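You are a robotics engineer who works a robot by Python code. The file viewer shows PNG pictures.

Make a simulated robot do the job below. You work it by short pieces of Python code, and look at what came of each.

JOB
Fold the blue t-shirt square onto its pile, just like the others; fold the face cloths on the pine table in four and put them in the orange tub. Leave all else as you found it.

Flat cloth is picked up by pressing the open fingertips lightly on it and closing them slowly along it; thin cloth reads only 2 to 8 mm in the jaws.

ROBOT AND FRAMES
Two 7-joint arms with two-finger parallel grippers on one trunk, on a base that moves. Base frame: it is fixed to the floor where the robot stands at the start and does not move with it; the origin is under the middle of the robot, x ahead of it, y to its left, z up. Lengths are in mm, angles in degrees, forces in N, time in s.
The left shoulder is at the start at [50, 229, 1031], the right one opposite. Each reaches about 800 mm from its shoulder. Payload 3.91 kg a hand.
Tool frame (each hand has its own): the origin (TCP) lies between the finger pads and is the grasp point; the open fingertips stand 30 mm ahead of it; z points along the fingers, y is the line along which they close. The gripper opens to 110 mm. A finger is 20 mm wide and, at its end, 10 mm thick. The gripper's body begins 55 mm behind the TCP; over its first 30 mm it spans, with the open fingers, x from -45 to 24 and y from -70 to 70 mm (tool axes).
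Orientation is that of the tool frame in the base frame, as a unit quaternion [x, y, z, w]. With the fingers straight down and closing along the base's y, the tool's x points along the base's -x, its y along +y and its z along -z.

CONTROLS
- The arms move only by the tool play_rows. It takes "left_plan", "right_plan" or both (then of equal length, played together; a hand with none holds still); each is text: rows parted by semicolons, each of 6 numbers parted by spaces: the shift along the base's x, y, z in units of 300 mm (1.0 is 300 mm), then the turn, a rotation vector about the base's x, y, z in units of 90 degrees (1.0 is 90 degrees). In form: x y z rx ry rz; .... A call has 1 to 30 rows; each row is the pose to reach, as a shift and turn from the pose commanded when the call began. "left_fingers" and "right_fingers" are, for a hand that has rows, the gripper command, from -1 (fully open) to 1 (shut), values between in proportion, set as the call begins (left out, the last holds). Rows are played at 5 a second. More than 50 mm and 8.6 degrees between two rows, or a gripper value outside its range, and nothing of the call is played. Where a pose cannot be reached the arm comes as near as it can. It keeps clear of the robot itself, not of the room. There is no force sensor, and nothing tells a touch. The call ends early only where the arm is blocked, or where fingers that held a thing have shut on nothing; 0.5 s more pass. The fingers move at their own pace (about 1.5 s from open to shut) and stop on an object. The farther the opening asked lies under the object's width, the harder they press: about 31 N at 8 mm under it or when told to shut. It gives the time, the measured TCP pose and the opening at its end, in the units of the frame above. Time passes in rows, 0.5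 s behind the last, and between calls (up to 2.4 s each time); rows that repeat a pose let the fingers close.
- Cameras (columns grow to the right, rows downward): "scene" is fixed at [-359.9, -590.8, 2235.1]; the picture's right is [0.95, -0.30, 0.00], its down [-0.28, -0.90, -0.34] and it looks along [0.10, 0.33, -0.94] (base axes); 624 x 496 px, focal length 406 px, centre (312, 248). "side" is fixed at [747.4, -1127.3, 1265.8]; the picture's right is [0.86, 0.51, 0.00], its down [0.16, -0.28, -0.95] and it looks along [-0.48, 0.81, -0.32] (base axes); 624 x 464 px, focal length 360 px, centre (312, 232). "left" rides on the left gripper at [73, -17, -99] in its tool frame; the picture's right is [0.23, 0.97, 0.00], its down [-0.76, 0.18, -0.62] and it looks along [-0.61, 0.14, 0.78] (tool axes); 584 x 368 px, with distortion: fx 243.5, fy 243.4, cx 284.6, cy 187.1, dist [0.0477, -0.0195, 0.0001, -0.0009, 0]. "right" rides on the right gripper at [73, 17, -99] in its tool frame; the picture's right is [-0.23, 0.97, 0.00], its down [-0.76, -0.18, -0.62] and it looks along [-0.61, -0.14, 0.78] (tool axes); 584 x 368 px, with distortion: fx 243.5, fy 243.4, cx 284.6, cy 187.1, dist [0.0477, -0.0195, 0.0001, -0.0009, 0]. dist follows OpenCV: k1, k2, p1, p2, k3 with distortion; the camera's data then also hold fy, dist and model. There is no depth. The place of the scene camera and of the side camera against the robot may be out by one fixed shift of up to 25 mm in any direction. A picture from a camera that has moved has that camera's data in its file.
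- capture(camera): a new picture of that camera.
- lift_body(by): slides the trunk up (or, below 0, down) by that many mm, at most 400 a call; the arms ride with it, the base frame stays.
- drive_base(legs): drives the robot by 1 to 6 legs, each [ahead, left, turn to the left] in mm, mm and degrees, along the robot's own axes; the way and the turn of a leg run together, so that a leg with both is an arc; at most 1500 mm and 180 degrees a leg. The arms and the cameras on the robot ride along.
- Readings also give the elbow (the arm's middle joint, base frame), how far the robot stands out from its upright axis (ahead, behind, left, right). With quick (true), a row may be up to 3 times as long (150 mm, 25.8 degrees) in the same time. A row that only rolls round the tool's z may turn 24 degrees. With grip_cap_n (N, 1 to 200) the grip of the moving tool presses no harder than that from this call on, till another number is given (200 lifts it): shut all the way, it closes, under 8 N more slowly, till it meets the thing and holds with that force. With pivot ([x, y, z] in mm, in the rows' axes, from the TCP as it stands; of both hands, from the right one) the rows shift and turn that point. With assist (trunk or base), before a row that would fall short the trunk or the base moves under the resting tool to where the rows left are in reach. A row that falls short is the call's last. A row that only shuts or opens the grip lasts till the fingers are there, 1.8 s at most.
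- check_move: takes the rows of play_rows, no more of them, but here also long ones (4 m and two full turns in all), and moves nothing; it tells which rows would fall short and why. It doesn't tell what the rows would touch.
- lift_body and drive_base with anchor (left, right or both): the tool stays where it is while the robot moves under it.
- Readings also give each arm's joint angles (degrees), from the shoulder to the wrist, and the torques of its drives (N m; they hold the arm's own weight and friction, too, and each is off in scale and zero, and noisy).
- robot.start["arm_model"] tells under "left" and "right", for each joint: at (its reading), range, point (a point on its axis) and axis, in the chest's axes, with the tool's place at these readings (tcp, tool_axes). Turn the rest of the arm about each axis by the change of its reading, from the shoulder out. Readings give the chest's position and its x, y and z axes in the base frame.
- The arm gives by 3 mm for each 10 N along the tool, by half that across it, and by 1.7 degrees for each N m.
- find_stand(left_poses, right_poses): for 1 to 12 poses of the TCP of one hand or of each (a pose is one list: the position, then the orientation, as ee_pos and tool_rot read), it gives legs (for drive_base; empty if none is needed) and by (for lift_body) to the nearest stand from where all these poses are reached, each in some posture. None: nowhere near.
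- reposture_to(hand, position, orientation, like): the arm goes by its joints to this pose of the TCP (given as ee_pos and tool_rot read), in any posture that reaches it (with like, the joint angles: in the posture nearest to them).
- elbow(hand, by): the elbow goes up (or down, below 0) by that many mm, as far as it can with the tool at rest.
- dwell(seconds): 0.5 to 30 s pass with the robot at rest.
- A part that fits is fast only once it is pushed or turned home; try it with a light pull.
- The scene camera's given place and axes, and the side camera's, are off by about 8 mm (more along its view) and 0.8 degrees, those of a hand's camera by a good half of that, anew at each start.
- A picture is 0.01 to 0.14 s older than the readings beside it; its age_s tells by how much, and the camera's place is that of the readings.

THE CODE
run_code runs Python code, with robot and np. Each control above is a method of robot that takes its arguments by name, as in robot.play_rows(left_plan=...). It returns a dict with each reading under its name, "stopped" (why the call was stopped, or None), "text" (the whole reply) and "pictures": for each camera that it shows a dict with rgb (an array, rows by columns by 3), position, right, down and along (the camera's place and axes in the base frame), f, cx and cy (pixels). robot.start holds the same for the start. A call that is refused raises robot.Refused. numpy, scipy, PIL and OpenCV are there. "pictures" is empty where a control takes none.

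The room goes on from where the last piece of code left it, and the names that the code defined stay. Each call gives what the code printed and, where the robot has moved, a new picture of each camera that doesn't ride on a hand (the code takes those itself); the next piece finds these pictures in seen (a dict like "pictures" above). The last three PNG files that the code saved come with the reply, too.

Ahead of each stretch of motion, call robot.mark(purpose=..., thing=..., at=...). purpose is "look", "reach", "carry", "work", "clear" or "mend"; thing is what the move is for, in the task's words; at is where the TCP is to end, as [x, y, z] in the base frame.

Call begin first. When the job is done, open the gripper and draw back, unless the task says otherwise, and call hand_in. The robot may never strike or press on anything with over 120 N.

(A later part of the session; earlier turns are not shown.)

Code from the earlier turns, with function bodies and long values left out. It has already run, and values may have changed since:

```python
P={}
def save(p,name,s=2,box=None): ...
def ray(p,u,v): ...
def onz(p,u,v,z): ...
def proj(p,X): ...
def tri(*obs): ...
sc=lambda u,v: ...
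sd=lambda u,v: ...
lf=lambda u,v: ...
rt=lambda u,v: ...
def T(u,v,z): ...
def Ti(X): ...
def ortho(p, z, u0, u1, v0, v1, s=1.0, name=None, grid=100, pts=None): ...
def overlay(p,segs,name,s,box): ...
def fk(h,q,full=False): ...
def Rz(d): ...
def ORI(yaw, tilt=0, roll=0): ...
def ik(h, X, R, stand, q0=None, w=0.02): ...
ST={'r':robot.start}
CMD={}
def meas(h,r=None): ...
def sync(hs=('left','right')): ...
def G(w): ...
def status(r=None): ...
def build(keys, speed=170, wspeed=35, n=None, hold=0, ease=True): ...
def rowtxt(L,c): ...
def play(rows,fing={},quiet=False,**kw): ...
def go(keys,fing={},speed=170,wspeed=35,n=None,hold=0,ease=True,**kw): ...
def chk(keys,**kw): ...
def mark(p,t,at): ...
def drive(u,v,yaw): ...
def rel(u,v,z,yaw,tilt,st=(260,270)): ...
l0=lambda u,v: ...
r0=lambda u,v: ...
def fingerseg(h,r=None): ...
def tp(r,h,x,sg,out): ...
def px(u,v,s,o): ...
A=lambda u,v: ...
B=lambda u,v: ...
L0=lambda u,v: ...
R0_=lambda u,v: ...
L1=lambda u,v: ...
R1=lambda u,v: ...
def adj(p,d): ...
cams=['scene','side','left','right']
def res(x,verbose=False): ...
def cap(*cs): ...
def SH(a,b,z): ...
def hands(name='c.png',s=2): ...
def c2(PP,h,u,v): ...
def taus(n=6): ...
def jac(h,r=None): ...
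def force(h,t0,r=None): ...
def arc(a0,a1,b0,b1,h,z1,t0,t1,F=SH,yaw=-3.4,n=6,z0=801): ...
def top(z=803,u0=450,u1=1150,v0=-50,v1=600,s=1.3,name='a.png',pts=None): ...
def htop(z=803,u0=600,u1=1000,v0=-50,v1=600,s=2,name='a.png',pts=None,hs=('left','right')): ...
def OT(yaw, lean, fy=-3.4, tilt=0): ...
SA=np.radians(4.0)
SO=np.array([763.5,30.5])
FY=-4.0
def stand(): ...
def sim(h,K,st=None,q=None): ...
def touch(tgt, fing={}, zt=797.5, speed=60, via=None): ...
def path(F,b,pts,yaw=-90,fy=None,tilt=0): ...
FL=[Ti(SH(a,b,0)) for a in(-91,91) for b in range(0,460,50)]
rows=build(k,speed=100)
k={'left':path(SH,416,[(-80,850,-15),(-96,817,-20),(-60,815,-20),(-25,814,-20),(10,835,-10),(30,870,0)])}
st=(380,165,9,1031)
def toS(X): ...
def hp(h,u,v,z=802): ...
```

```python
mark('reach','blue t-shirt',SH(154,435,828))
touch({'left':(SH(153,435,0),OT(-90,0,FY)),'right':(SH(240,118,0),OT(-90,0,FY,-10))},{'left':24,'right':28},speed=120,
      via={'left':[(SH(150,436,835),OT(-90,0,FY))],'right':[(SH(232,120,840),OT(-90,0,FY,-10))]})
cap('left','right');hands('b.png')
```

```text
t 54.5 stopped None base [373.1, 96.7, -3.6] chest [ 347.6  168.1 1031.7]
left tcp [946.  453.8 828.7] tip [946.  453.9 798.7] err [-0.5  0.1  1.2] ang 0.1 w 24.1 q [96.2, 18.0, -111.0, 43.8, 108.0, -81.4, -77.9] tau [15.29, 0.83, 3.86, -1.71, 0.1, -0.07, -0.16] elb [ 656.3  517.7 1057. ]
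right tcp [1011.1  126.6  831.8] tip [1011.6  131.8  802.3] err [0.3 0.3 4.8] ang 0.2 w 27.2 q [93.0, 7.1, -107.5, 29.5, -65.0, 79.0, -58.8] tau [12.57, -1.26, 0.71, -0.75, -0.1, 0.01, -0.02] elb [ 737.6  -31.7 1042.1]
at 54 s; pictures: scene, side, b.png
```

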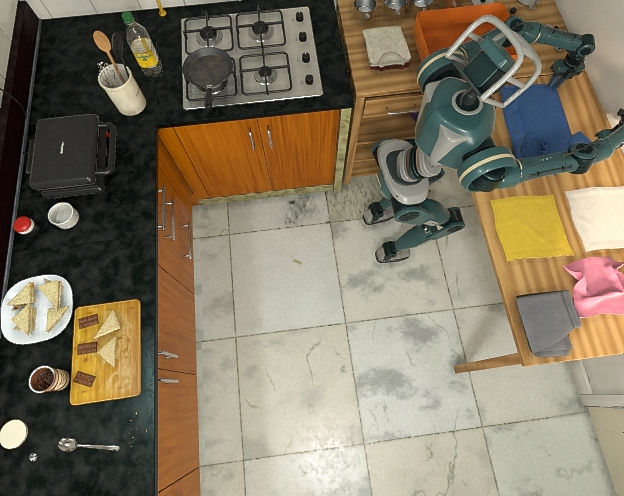

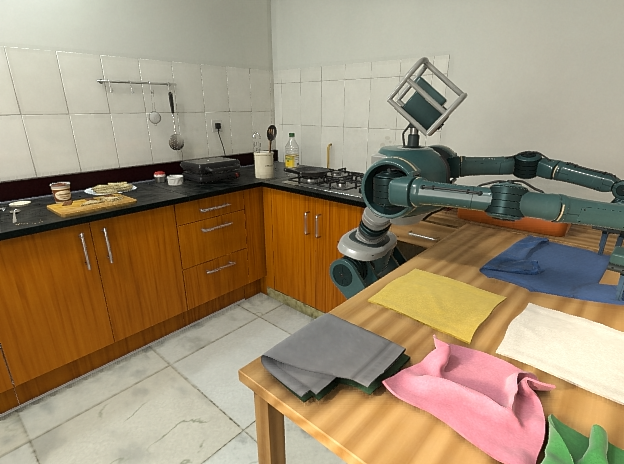

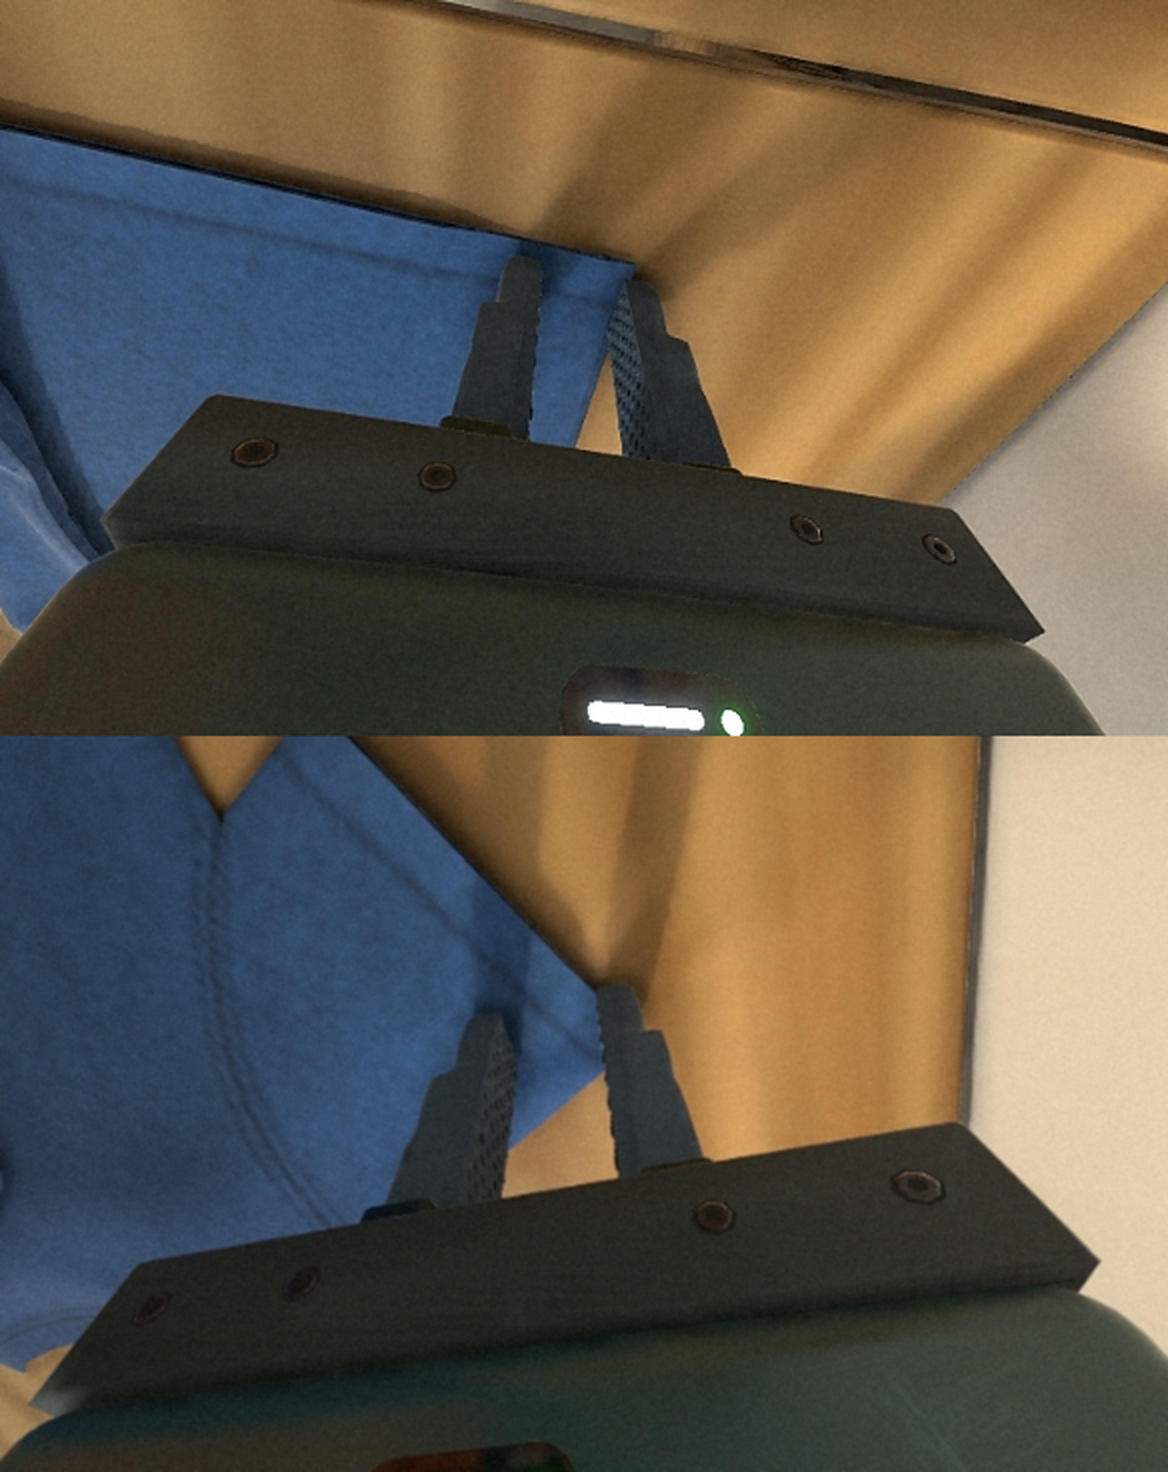

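```python
mark('work','blue t-shirt',SH(144,435,828))
k={'left':[(SH(152,435,797.2),OT(-90,0,FY)),(SH(144,435,797.2),OT(-90,0,FY))],'right':[(SH(239,118,800.3),OT(-90,0,FY,-10)),(SH(230,118,800.3),OT(-90,0,FY,-10))]}
go(k,{'left':0,'right':0},n=4,ease=False,hold=1)
cap('left','right');hands('b.png')
w=[ST['r'][h+'_grip_width'] for h in('left','right')]
k={'left':path(SH,435,[(118,826,8),(90,850,22),(66,838,38),(44,823,48)]),
   'right':[(SH(a,b,z),OT(-90,l,FY,t)) for a,b,z,l,t in [(165,120,868,4,-8),(92,122,928,14,-4),(30,122,884,24,0),(-28,122,838,32,0)]]}
chk(k)
if min(w)>1.5:
    mark('work','blue t-shirt',SH(-44,122,862))
    go(k,speed=120)
    cap(*cams);hands();top(pts=FL)
```

```text
t 56.4 stopped None base [373.1, 96.7, -3.6] chest [ 348.1  168.1 1031.4]
left tcp [937.2 454.6 828.6] tip [937.2 454.6 798.6] err [-0.3  0.2  1.4] ang 0.1 w 0.0 q [97.2, 20.7, -111.0, 49.4, 107.2, -80.6, -75.2] tau [15.26, 0.36, 4.13, -2.24, -0.04, -0.01, -0.25] elb [ 649.7  530.7 1060.9]
right tcp [1001.   126.9  831.8] tip [1001.4  132.2  802.3] err [ 0.2 -0.   2. ] ang 0.1 w 1.4 q [94.4, 10.8, -107.8, 38.0, -65.6, 77.1, -54.6] tau [15.6, -0.45, 2.4, -0.63, -0.03, 0.11, 0.04] elb [ 737.5  -52.5 1049.1]
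every row is in reach
at 56 s; pictures: scene, side, b.png
```

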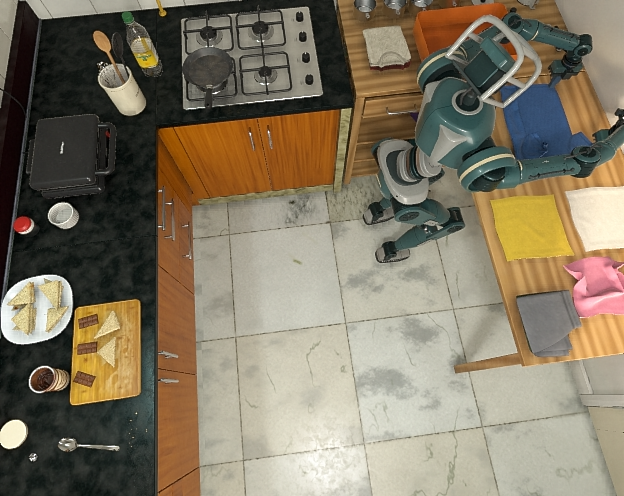

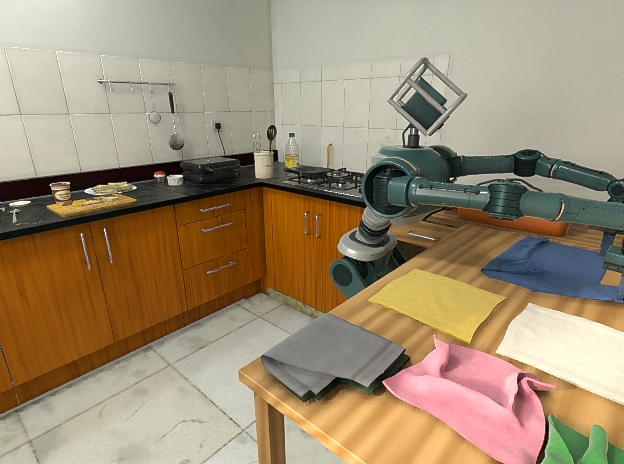

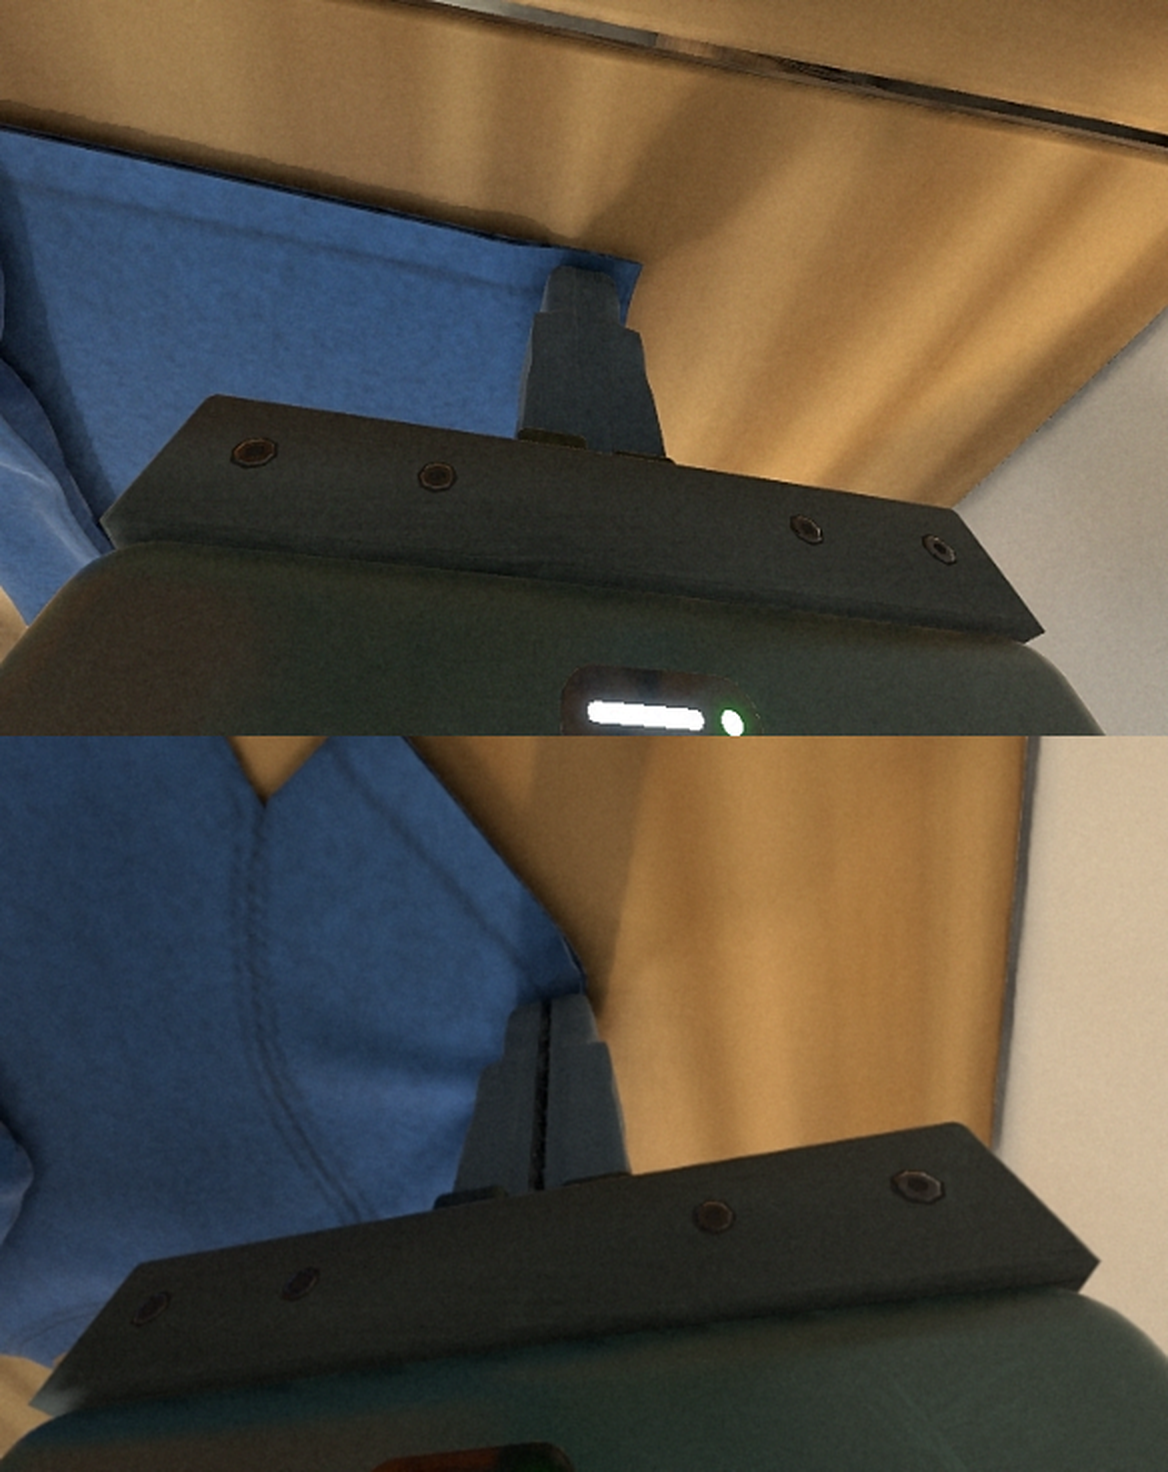

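```python
mark('mend','blue t-shirt',SH(145,435,826))
RL=OT(-90,0,FY)
k={'left':[(SH(144,435,812),RL),(SH(145,435,814),RL)],'right':[(SH(224,118,809),OT(-90,0,FY,-10)),(SH(216,118,818),OT(-90,0,FY,-10))]}
go(k,n=2,ease=False,quiet=True)
go({'left':[(SH(145,435,812),RL),(SH(145,435,806),RL),(SH(145,435,795.5),RL)]},{'left':32},n=4,ease=False)
cap('left','right');hands('b.png')
go({'left':[(SH(134,435,795.8),RL)]},{'left':0},n=4,ease=False,hold=1)
cap('left','right');hands('c.png')
```

```text
t 58.2 stopped None base [373.1, 96.7, -3.6] chest [ 348.4  167.8 1031.6]
left tcp [938.4 454.5 828.4] tip [938.5 454.6 798.4] err [-0.1  0.2  2.9] ang 0.4 w 32.0 q [96.7, 20.6, -110.1, 48.9, 106.3, -80.9, -75.3] tau [13.89, -0.16, 3.95, -1.95, -0.01, 0.1, -0.23] elb [ 649.7  530.7 1059. ]
right tcp [986.3 127.8 847.6] tip [986.8 133.1 818.1] err [-0.5 -0.1  0.1] ang 0.2 w 2.0 q [97.3, 14.6, -107.9, 46.9, -66.0, 76.5, -49.8] tau [17.09, -1.02, 3.69, -0.57, 0.21, -0.09, 0.08] elb [ 736.4  -72.8 1064.1]
t 59.7 stopped None base [373.1, 96.7, -3.6] chest [ 348.4  167.9 1031.5]
left tcp [927.6 454.6 828.4] tip [927.7 454.6 798.4] err [ 0.1 -0.4  2.6] ang 0.2 w 11.9 q [97.4, 23.4, -109.9, 54.3, 105.7, -80.2, -72.9] tau [14.39, 0.58, 4.11, -1.54, -0.04, -0.02, -0.17] elb [ 643.   543.6 1062. ]
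right tcp [986.3 127.8 847.5] tip [986.8 133.1 818. ] err [-0.5 -0.1 -0. ] ang 0.2 w 2.0 q [97.3, 14.6, -107.9, 46.9, -66.0, 76.5, -49.8] tau [17.03, -1.04, 3.65, -0.88, 0.22, -0.01, 0.12] elb [ 736.4  -72.8 1064.1]
at 60 s; pictures: scene, side, b.png, c.png
```

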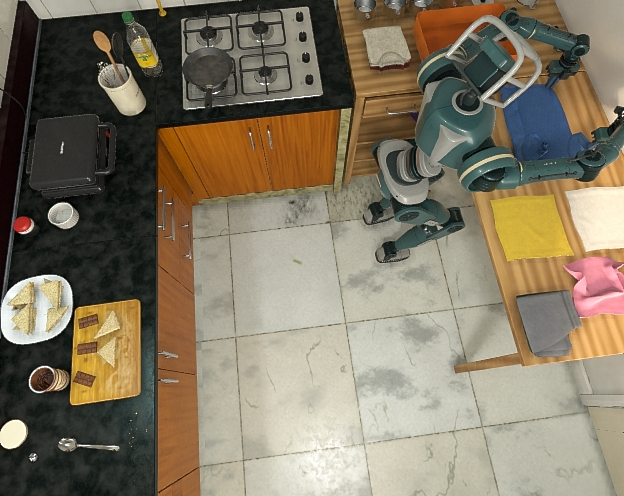

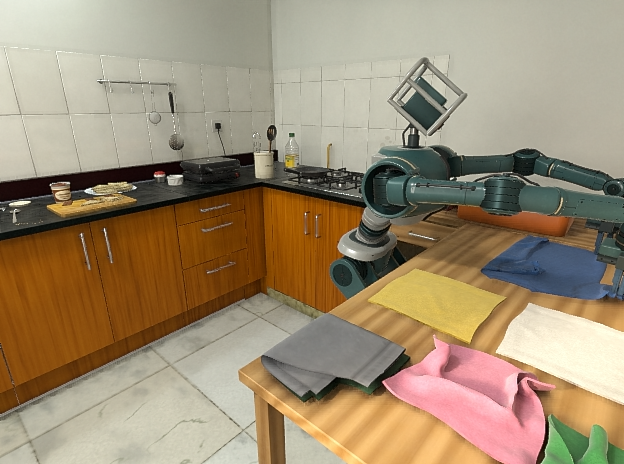

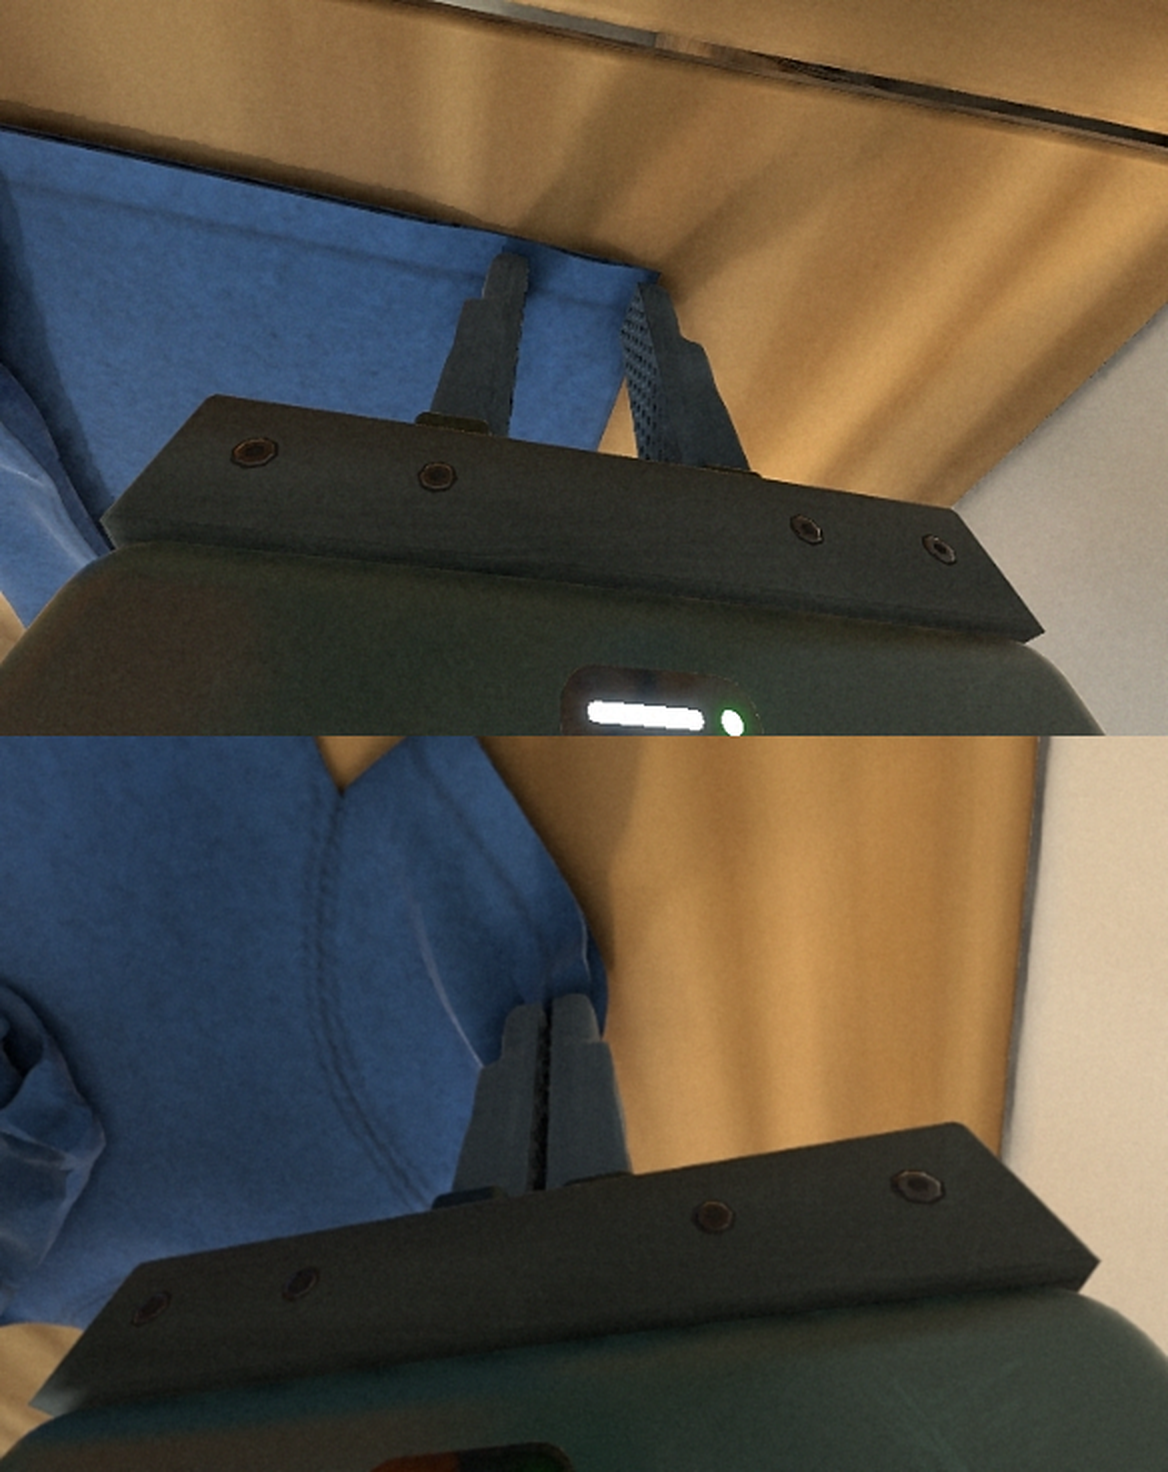

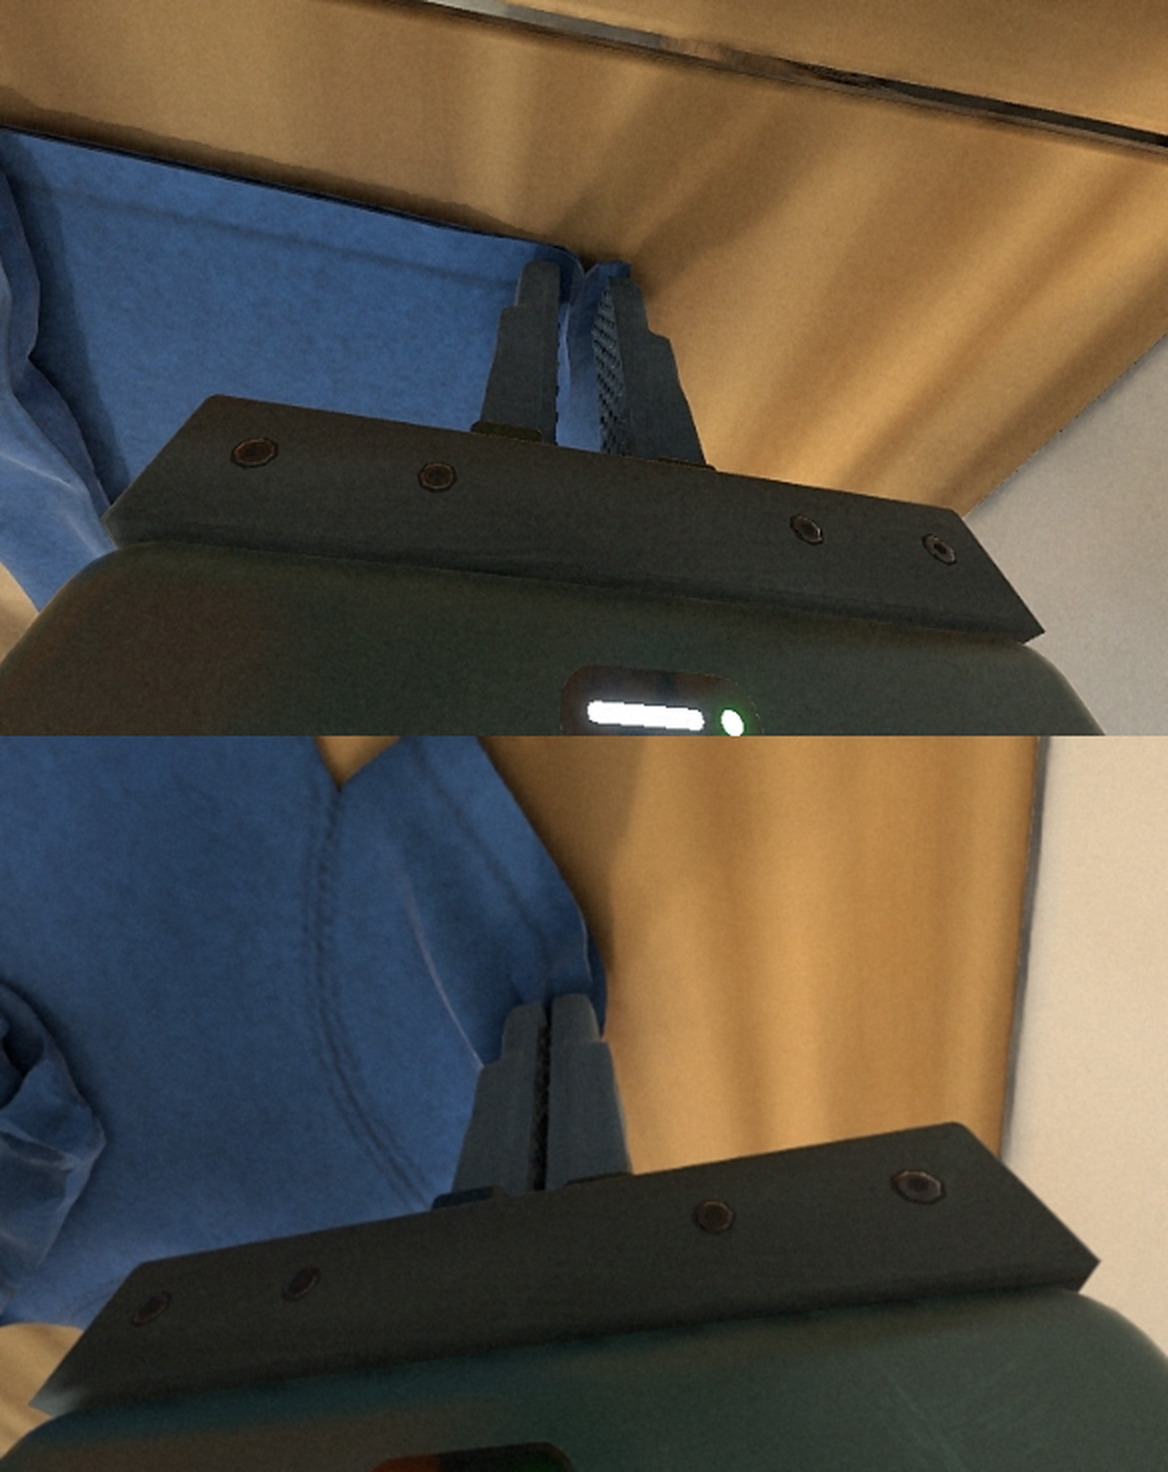

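```python
mark('work','blue t-shirt',SH(-44,122,862))
go({'left':[(SH(131,435,797),RL)]},{'left':0},n=2,ease=False,grip_cap_n=20)
k={'left':path(SH,435,[(112,822,8),(90,842,22),(72,834,38),(55,823,48)]),
   'right':[(SH(a,b,z),OT(-90,l,FY,t)) for a,b,z,l,t in [(165,120,868,4,-8),(92,122,928,14,-4),(30,122,884,24,0),(-28,122,838,32,0)]]}
if 1.5<ST['r']['left_grip_width']<8:
    go(k,speed=120)
cap(*cams);hands();top(pts=FL);htop(805,650,950,s=2.4,name='b.png',pts=FL)
```

```text
t 61.0 stopped None base [373.1, 96.7, -3.6] chest [ 348.7  167.9 1031.4]
left tcp [924.6 454.5 828.3] tip [924.7 454.5 798.3] err [ 0.  -0.8  1.3] ang 0.2 w 3.4 q [97.7, 23.9, -109.9, 55.6, 105.4, -80.3, -72.2] tau [14.44, 0.58, 4.34, -2.02, 0.1, -0.31, -0.21] elb [ 641.7  546.4 1063.1]
right tcp [986.5 127.9 847.2] tip [987.  133.2 817.7] err [-0.3 -0.1 -0.3] ang 0.2 w 2.0 q [97.3, 14.6, -107.9, 46.9, -66.0, 76.6, -49.8] tau [17.26, -1.04, 4.17, -0.87, 0.29, -0.06, 0.08] elb [ 736.4  -72.8 1064.1]
t 64.7 stopped None base [373.1, 96.7, -3.6] chest [ 348.6  168.2 1030.7]
left tcp [826.7 461.5 843.2] tip [848.9 459.9 823.1] err [ 0.3 -0.6  0.1] ang 0.2 w 3.1 q [103.0, 61.9, -117.4, 122.1, 39.0, -48.0, -17.2] tau [9.78, -1.09, 6.41, -0.51, -0.6, -0.03, -0.19] elb [ 493.4  684.7 1058. ]
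right tcp [729.  154.7 862.9] tip [744.7 153.7 837.4] err [ 0.7 -0.5 -0.5] ang 0.2 w 2.0 q [124.0, 14.5, -120.2, 130.0, -105.0, 71.2, 37.1] tau [10.37, 0.79, 3.65, -0.73, -0.31, 0.39, 0.08] elb [ 691.8  -79.6 1191.8]
at 65 s; pictures: scene, side, c.png, a.png, b.png
```

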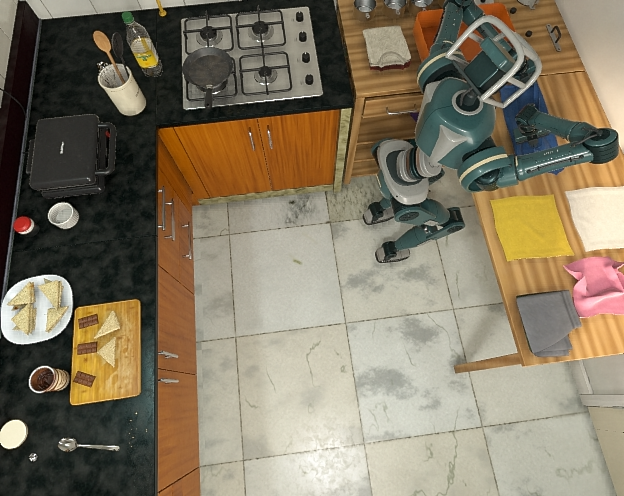

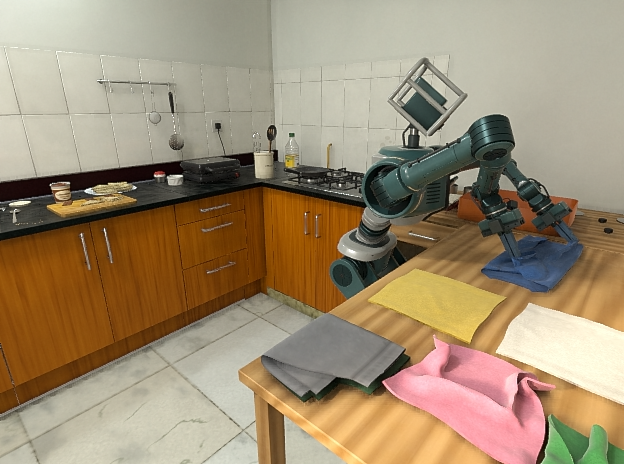

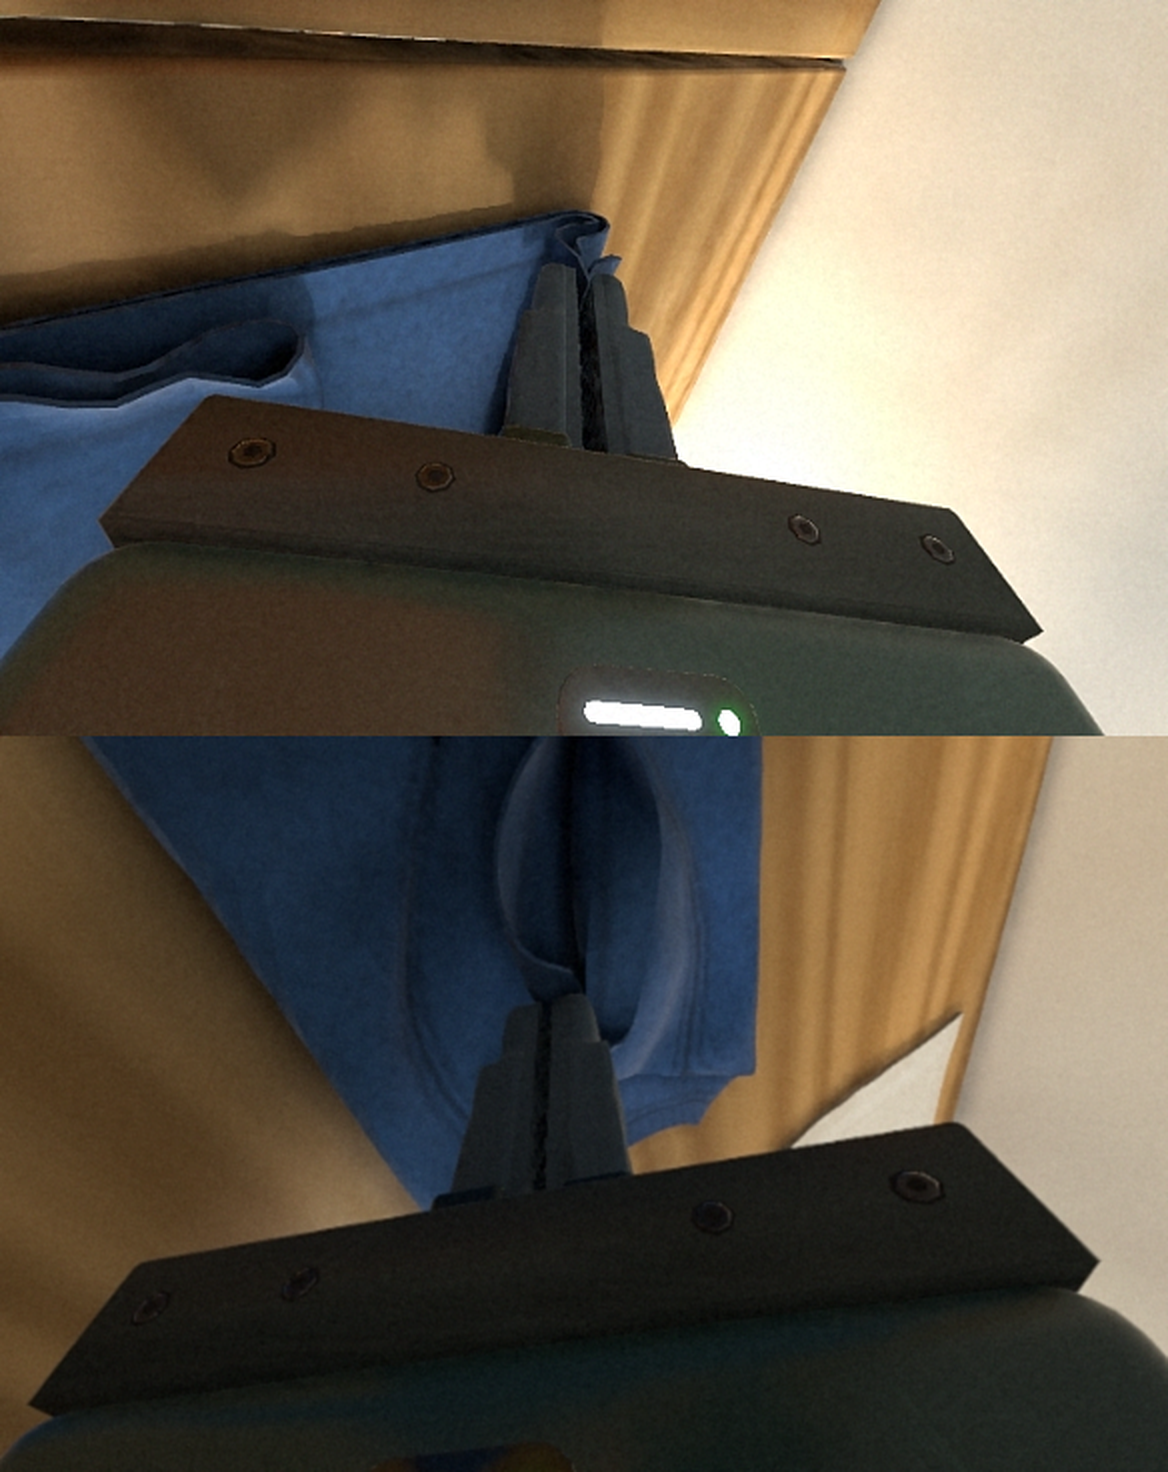

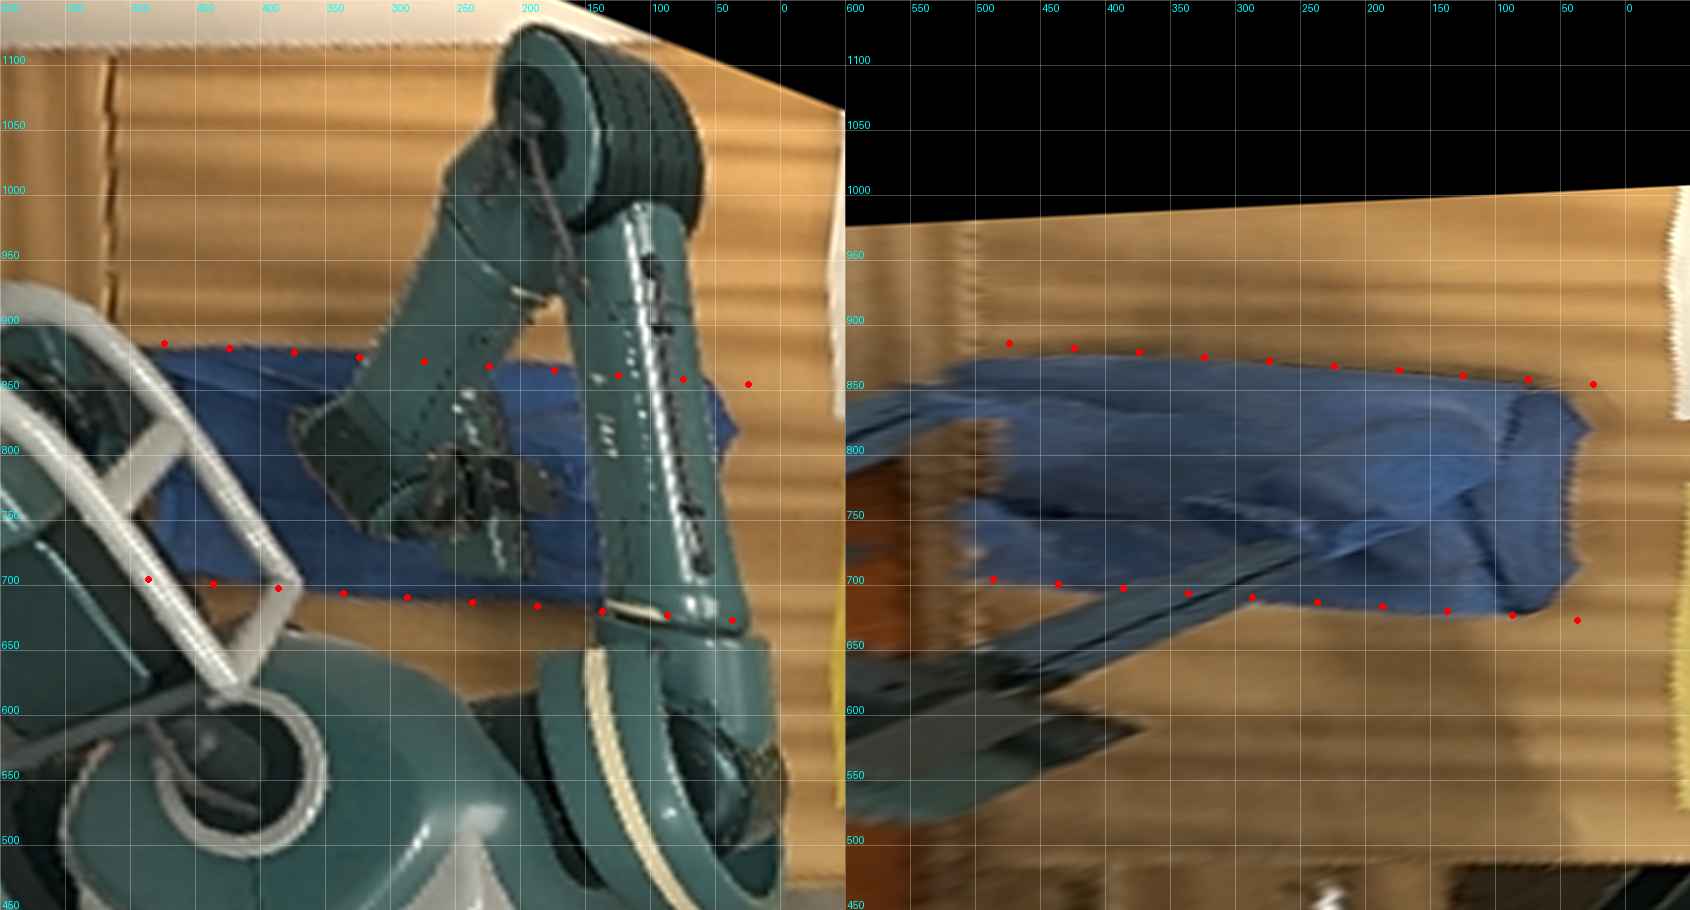

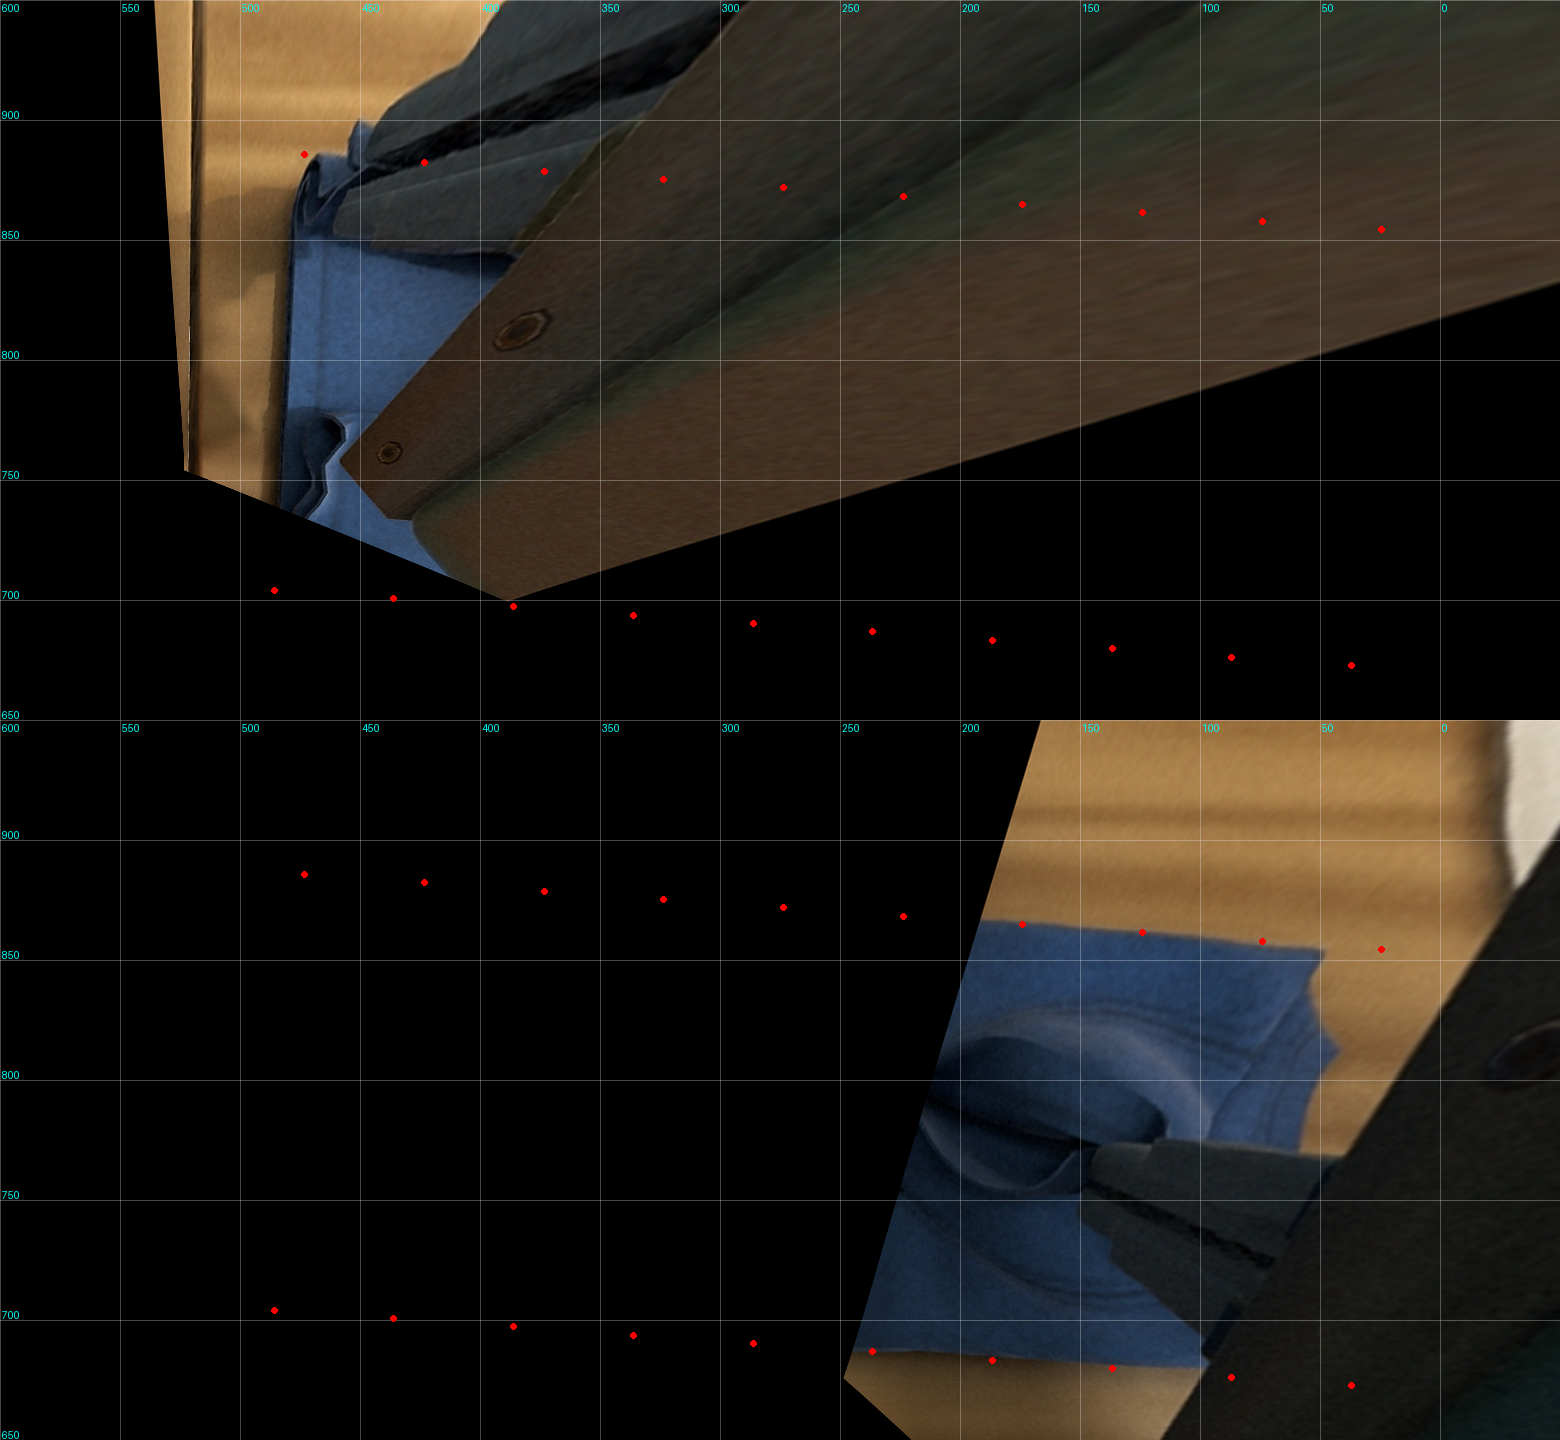

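```python
mark('work','blue t-shirt',SH(-60,122,850))
go({'left':path(SH,435,[(49,820,48)]),'right':path(SH,122,[(-45,826,32)])},speed=60,quiet=True)
k={'left':path(SH,435,[(43,822,47),(26,840,38),(50,858,24),(86,846,20),(92,819,20),(55,816,20),(22,815,20),(5,835,10),(0,880,0)]),
   'right':[(SH(a,b,z),OT(-90,l,FY)) for a,b,z,l in [(-50,122,829,31),(-60,124,850,26),(10,136,866,20),(72,142,850,20),(80,142,826,20),(20,140,824,20),(-40,138,824,20),(-55,138,845,10),(-55,138,890,0)]]}
rows=build(k,speed=130)
for h in rows: rows[h]=[CMD[h]]+rows[h]
play(rows,{'left':24,'right':24})
cap(*cams);hands();top(pts=FL);save(P['side'],'b.png',6,(420,170,624,320))
```

```text
t 71.6 stopped None base [373.1, 96.7, -3.6] chest [ 348.9  168.  1031.5]
left tcp [794.  464.  910.3] tip [794.  464.  880.3] err [ 0.2 -0.4  0.3] ang 0.3 w 24.1 q [116.6, 45.7, -114.1, 96.6, 107.8, -83.9, -55.2] tau [12.24, -1.66, 6.26, -2.38, 0.04, -0.12, -0.17] elb [ 549.9  635.4 1127. ]
right tcp [718.7 171.6 919.9] tip [718.6 171.7 889.9] err [ 0.4 -0.4 -0.1] ang 0.3 w 24.1 q [119.2, 23.2, -106.4, 111.8, -66.1, 76.8, 3.1] tau [11.48, -1.22, 4.92, -1.52, 0.11, 0.19, -0.02] elb [ 697.3 -123.3 1169.1]
at 72 s; pictures: scene, side, c.png, a.png, b.png
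```

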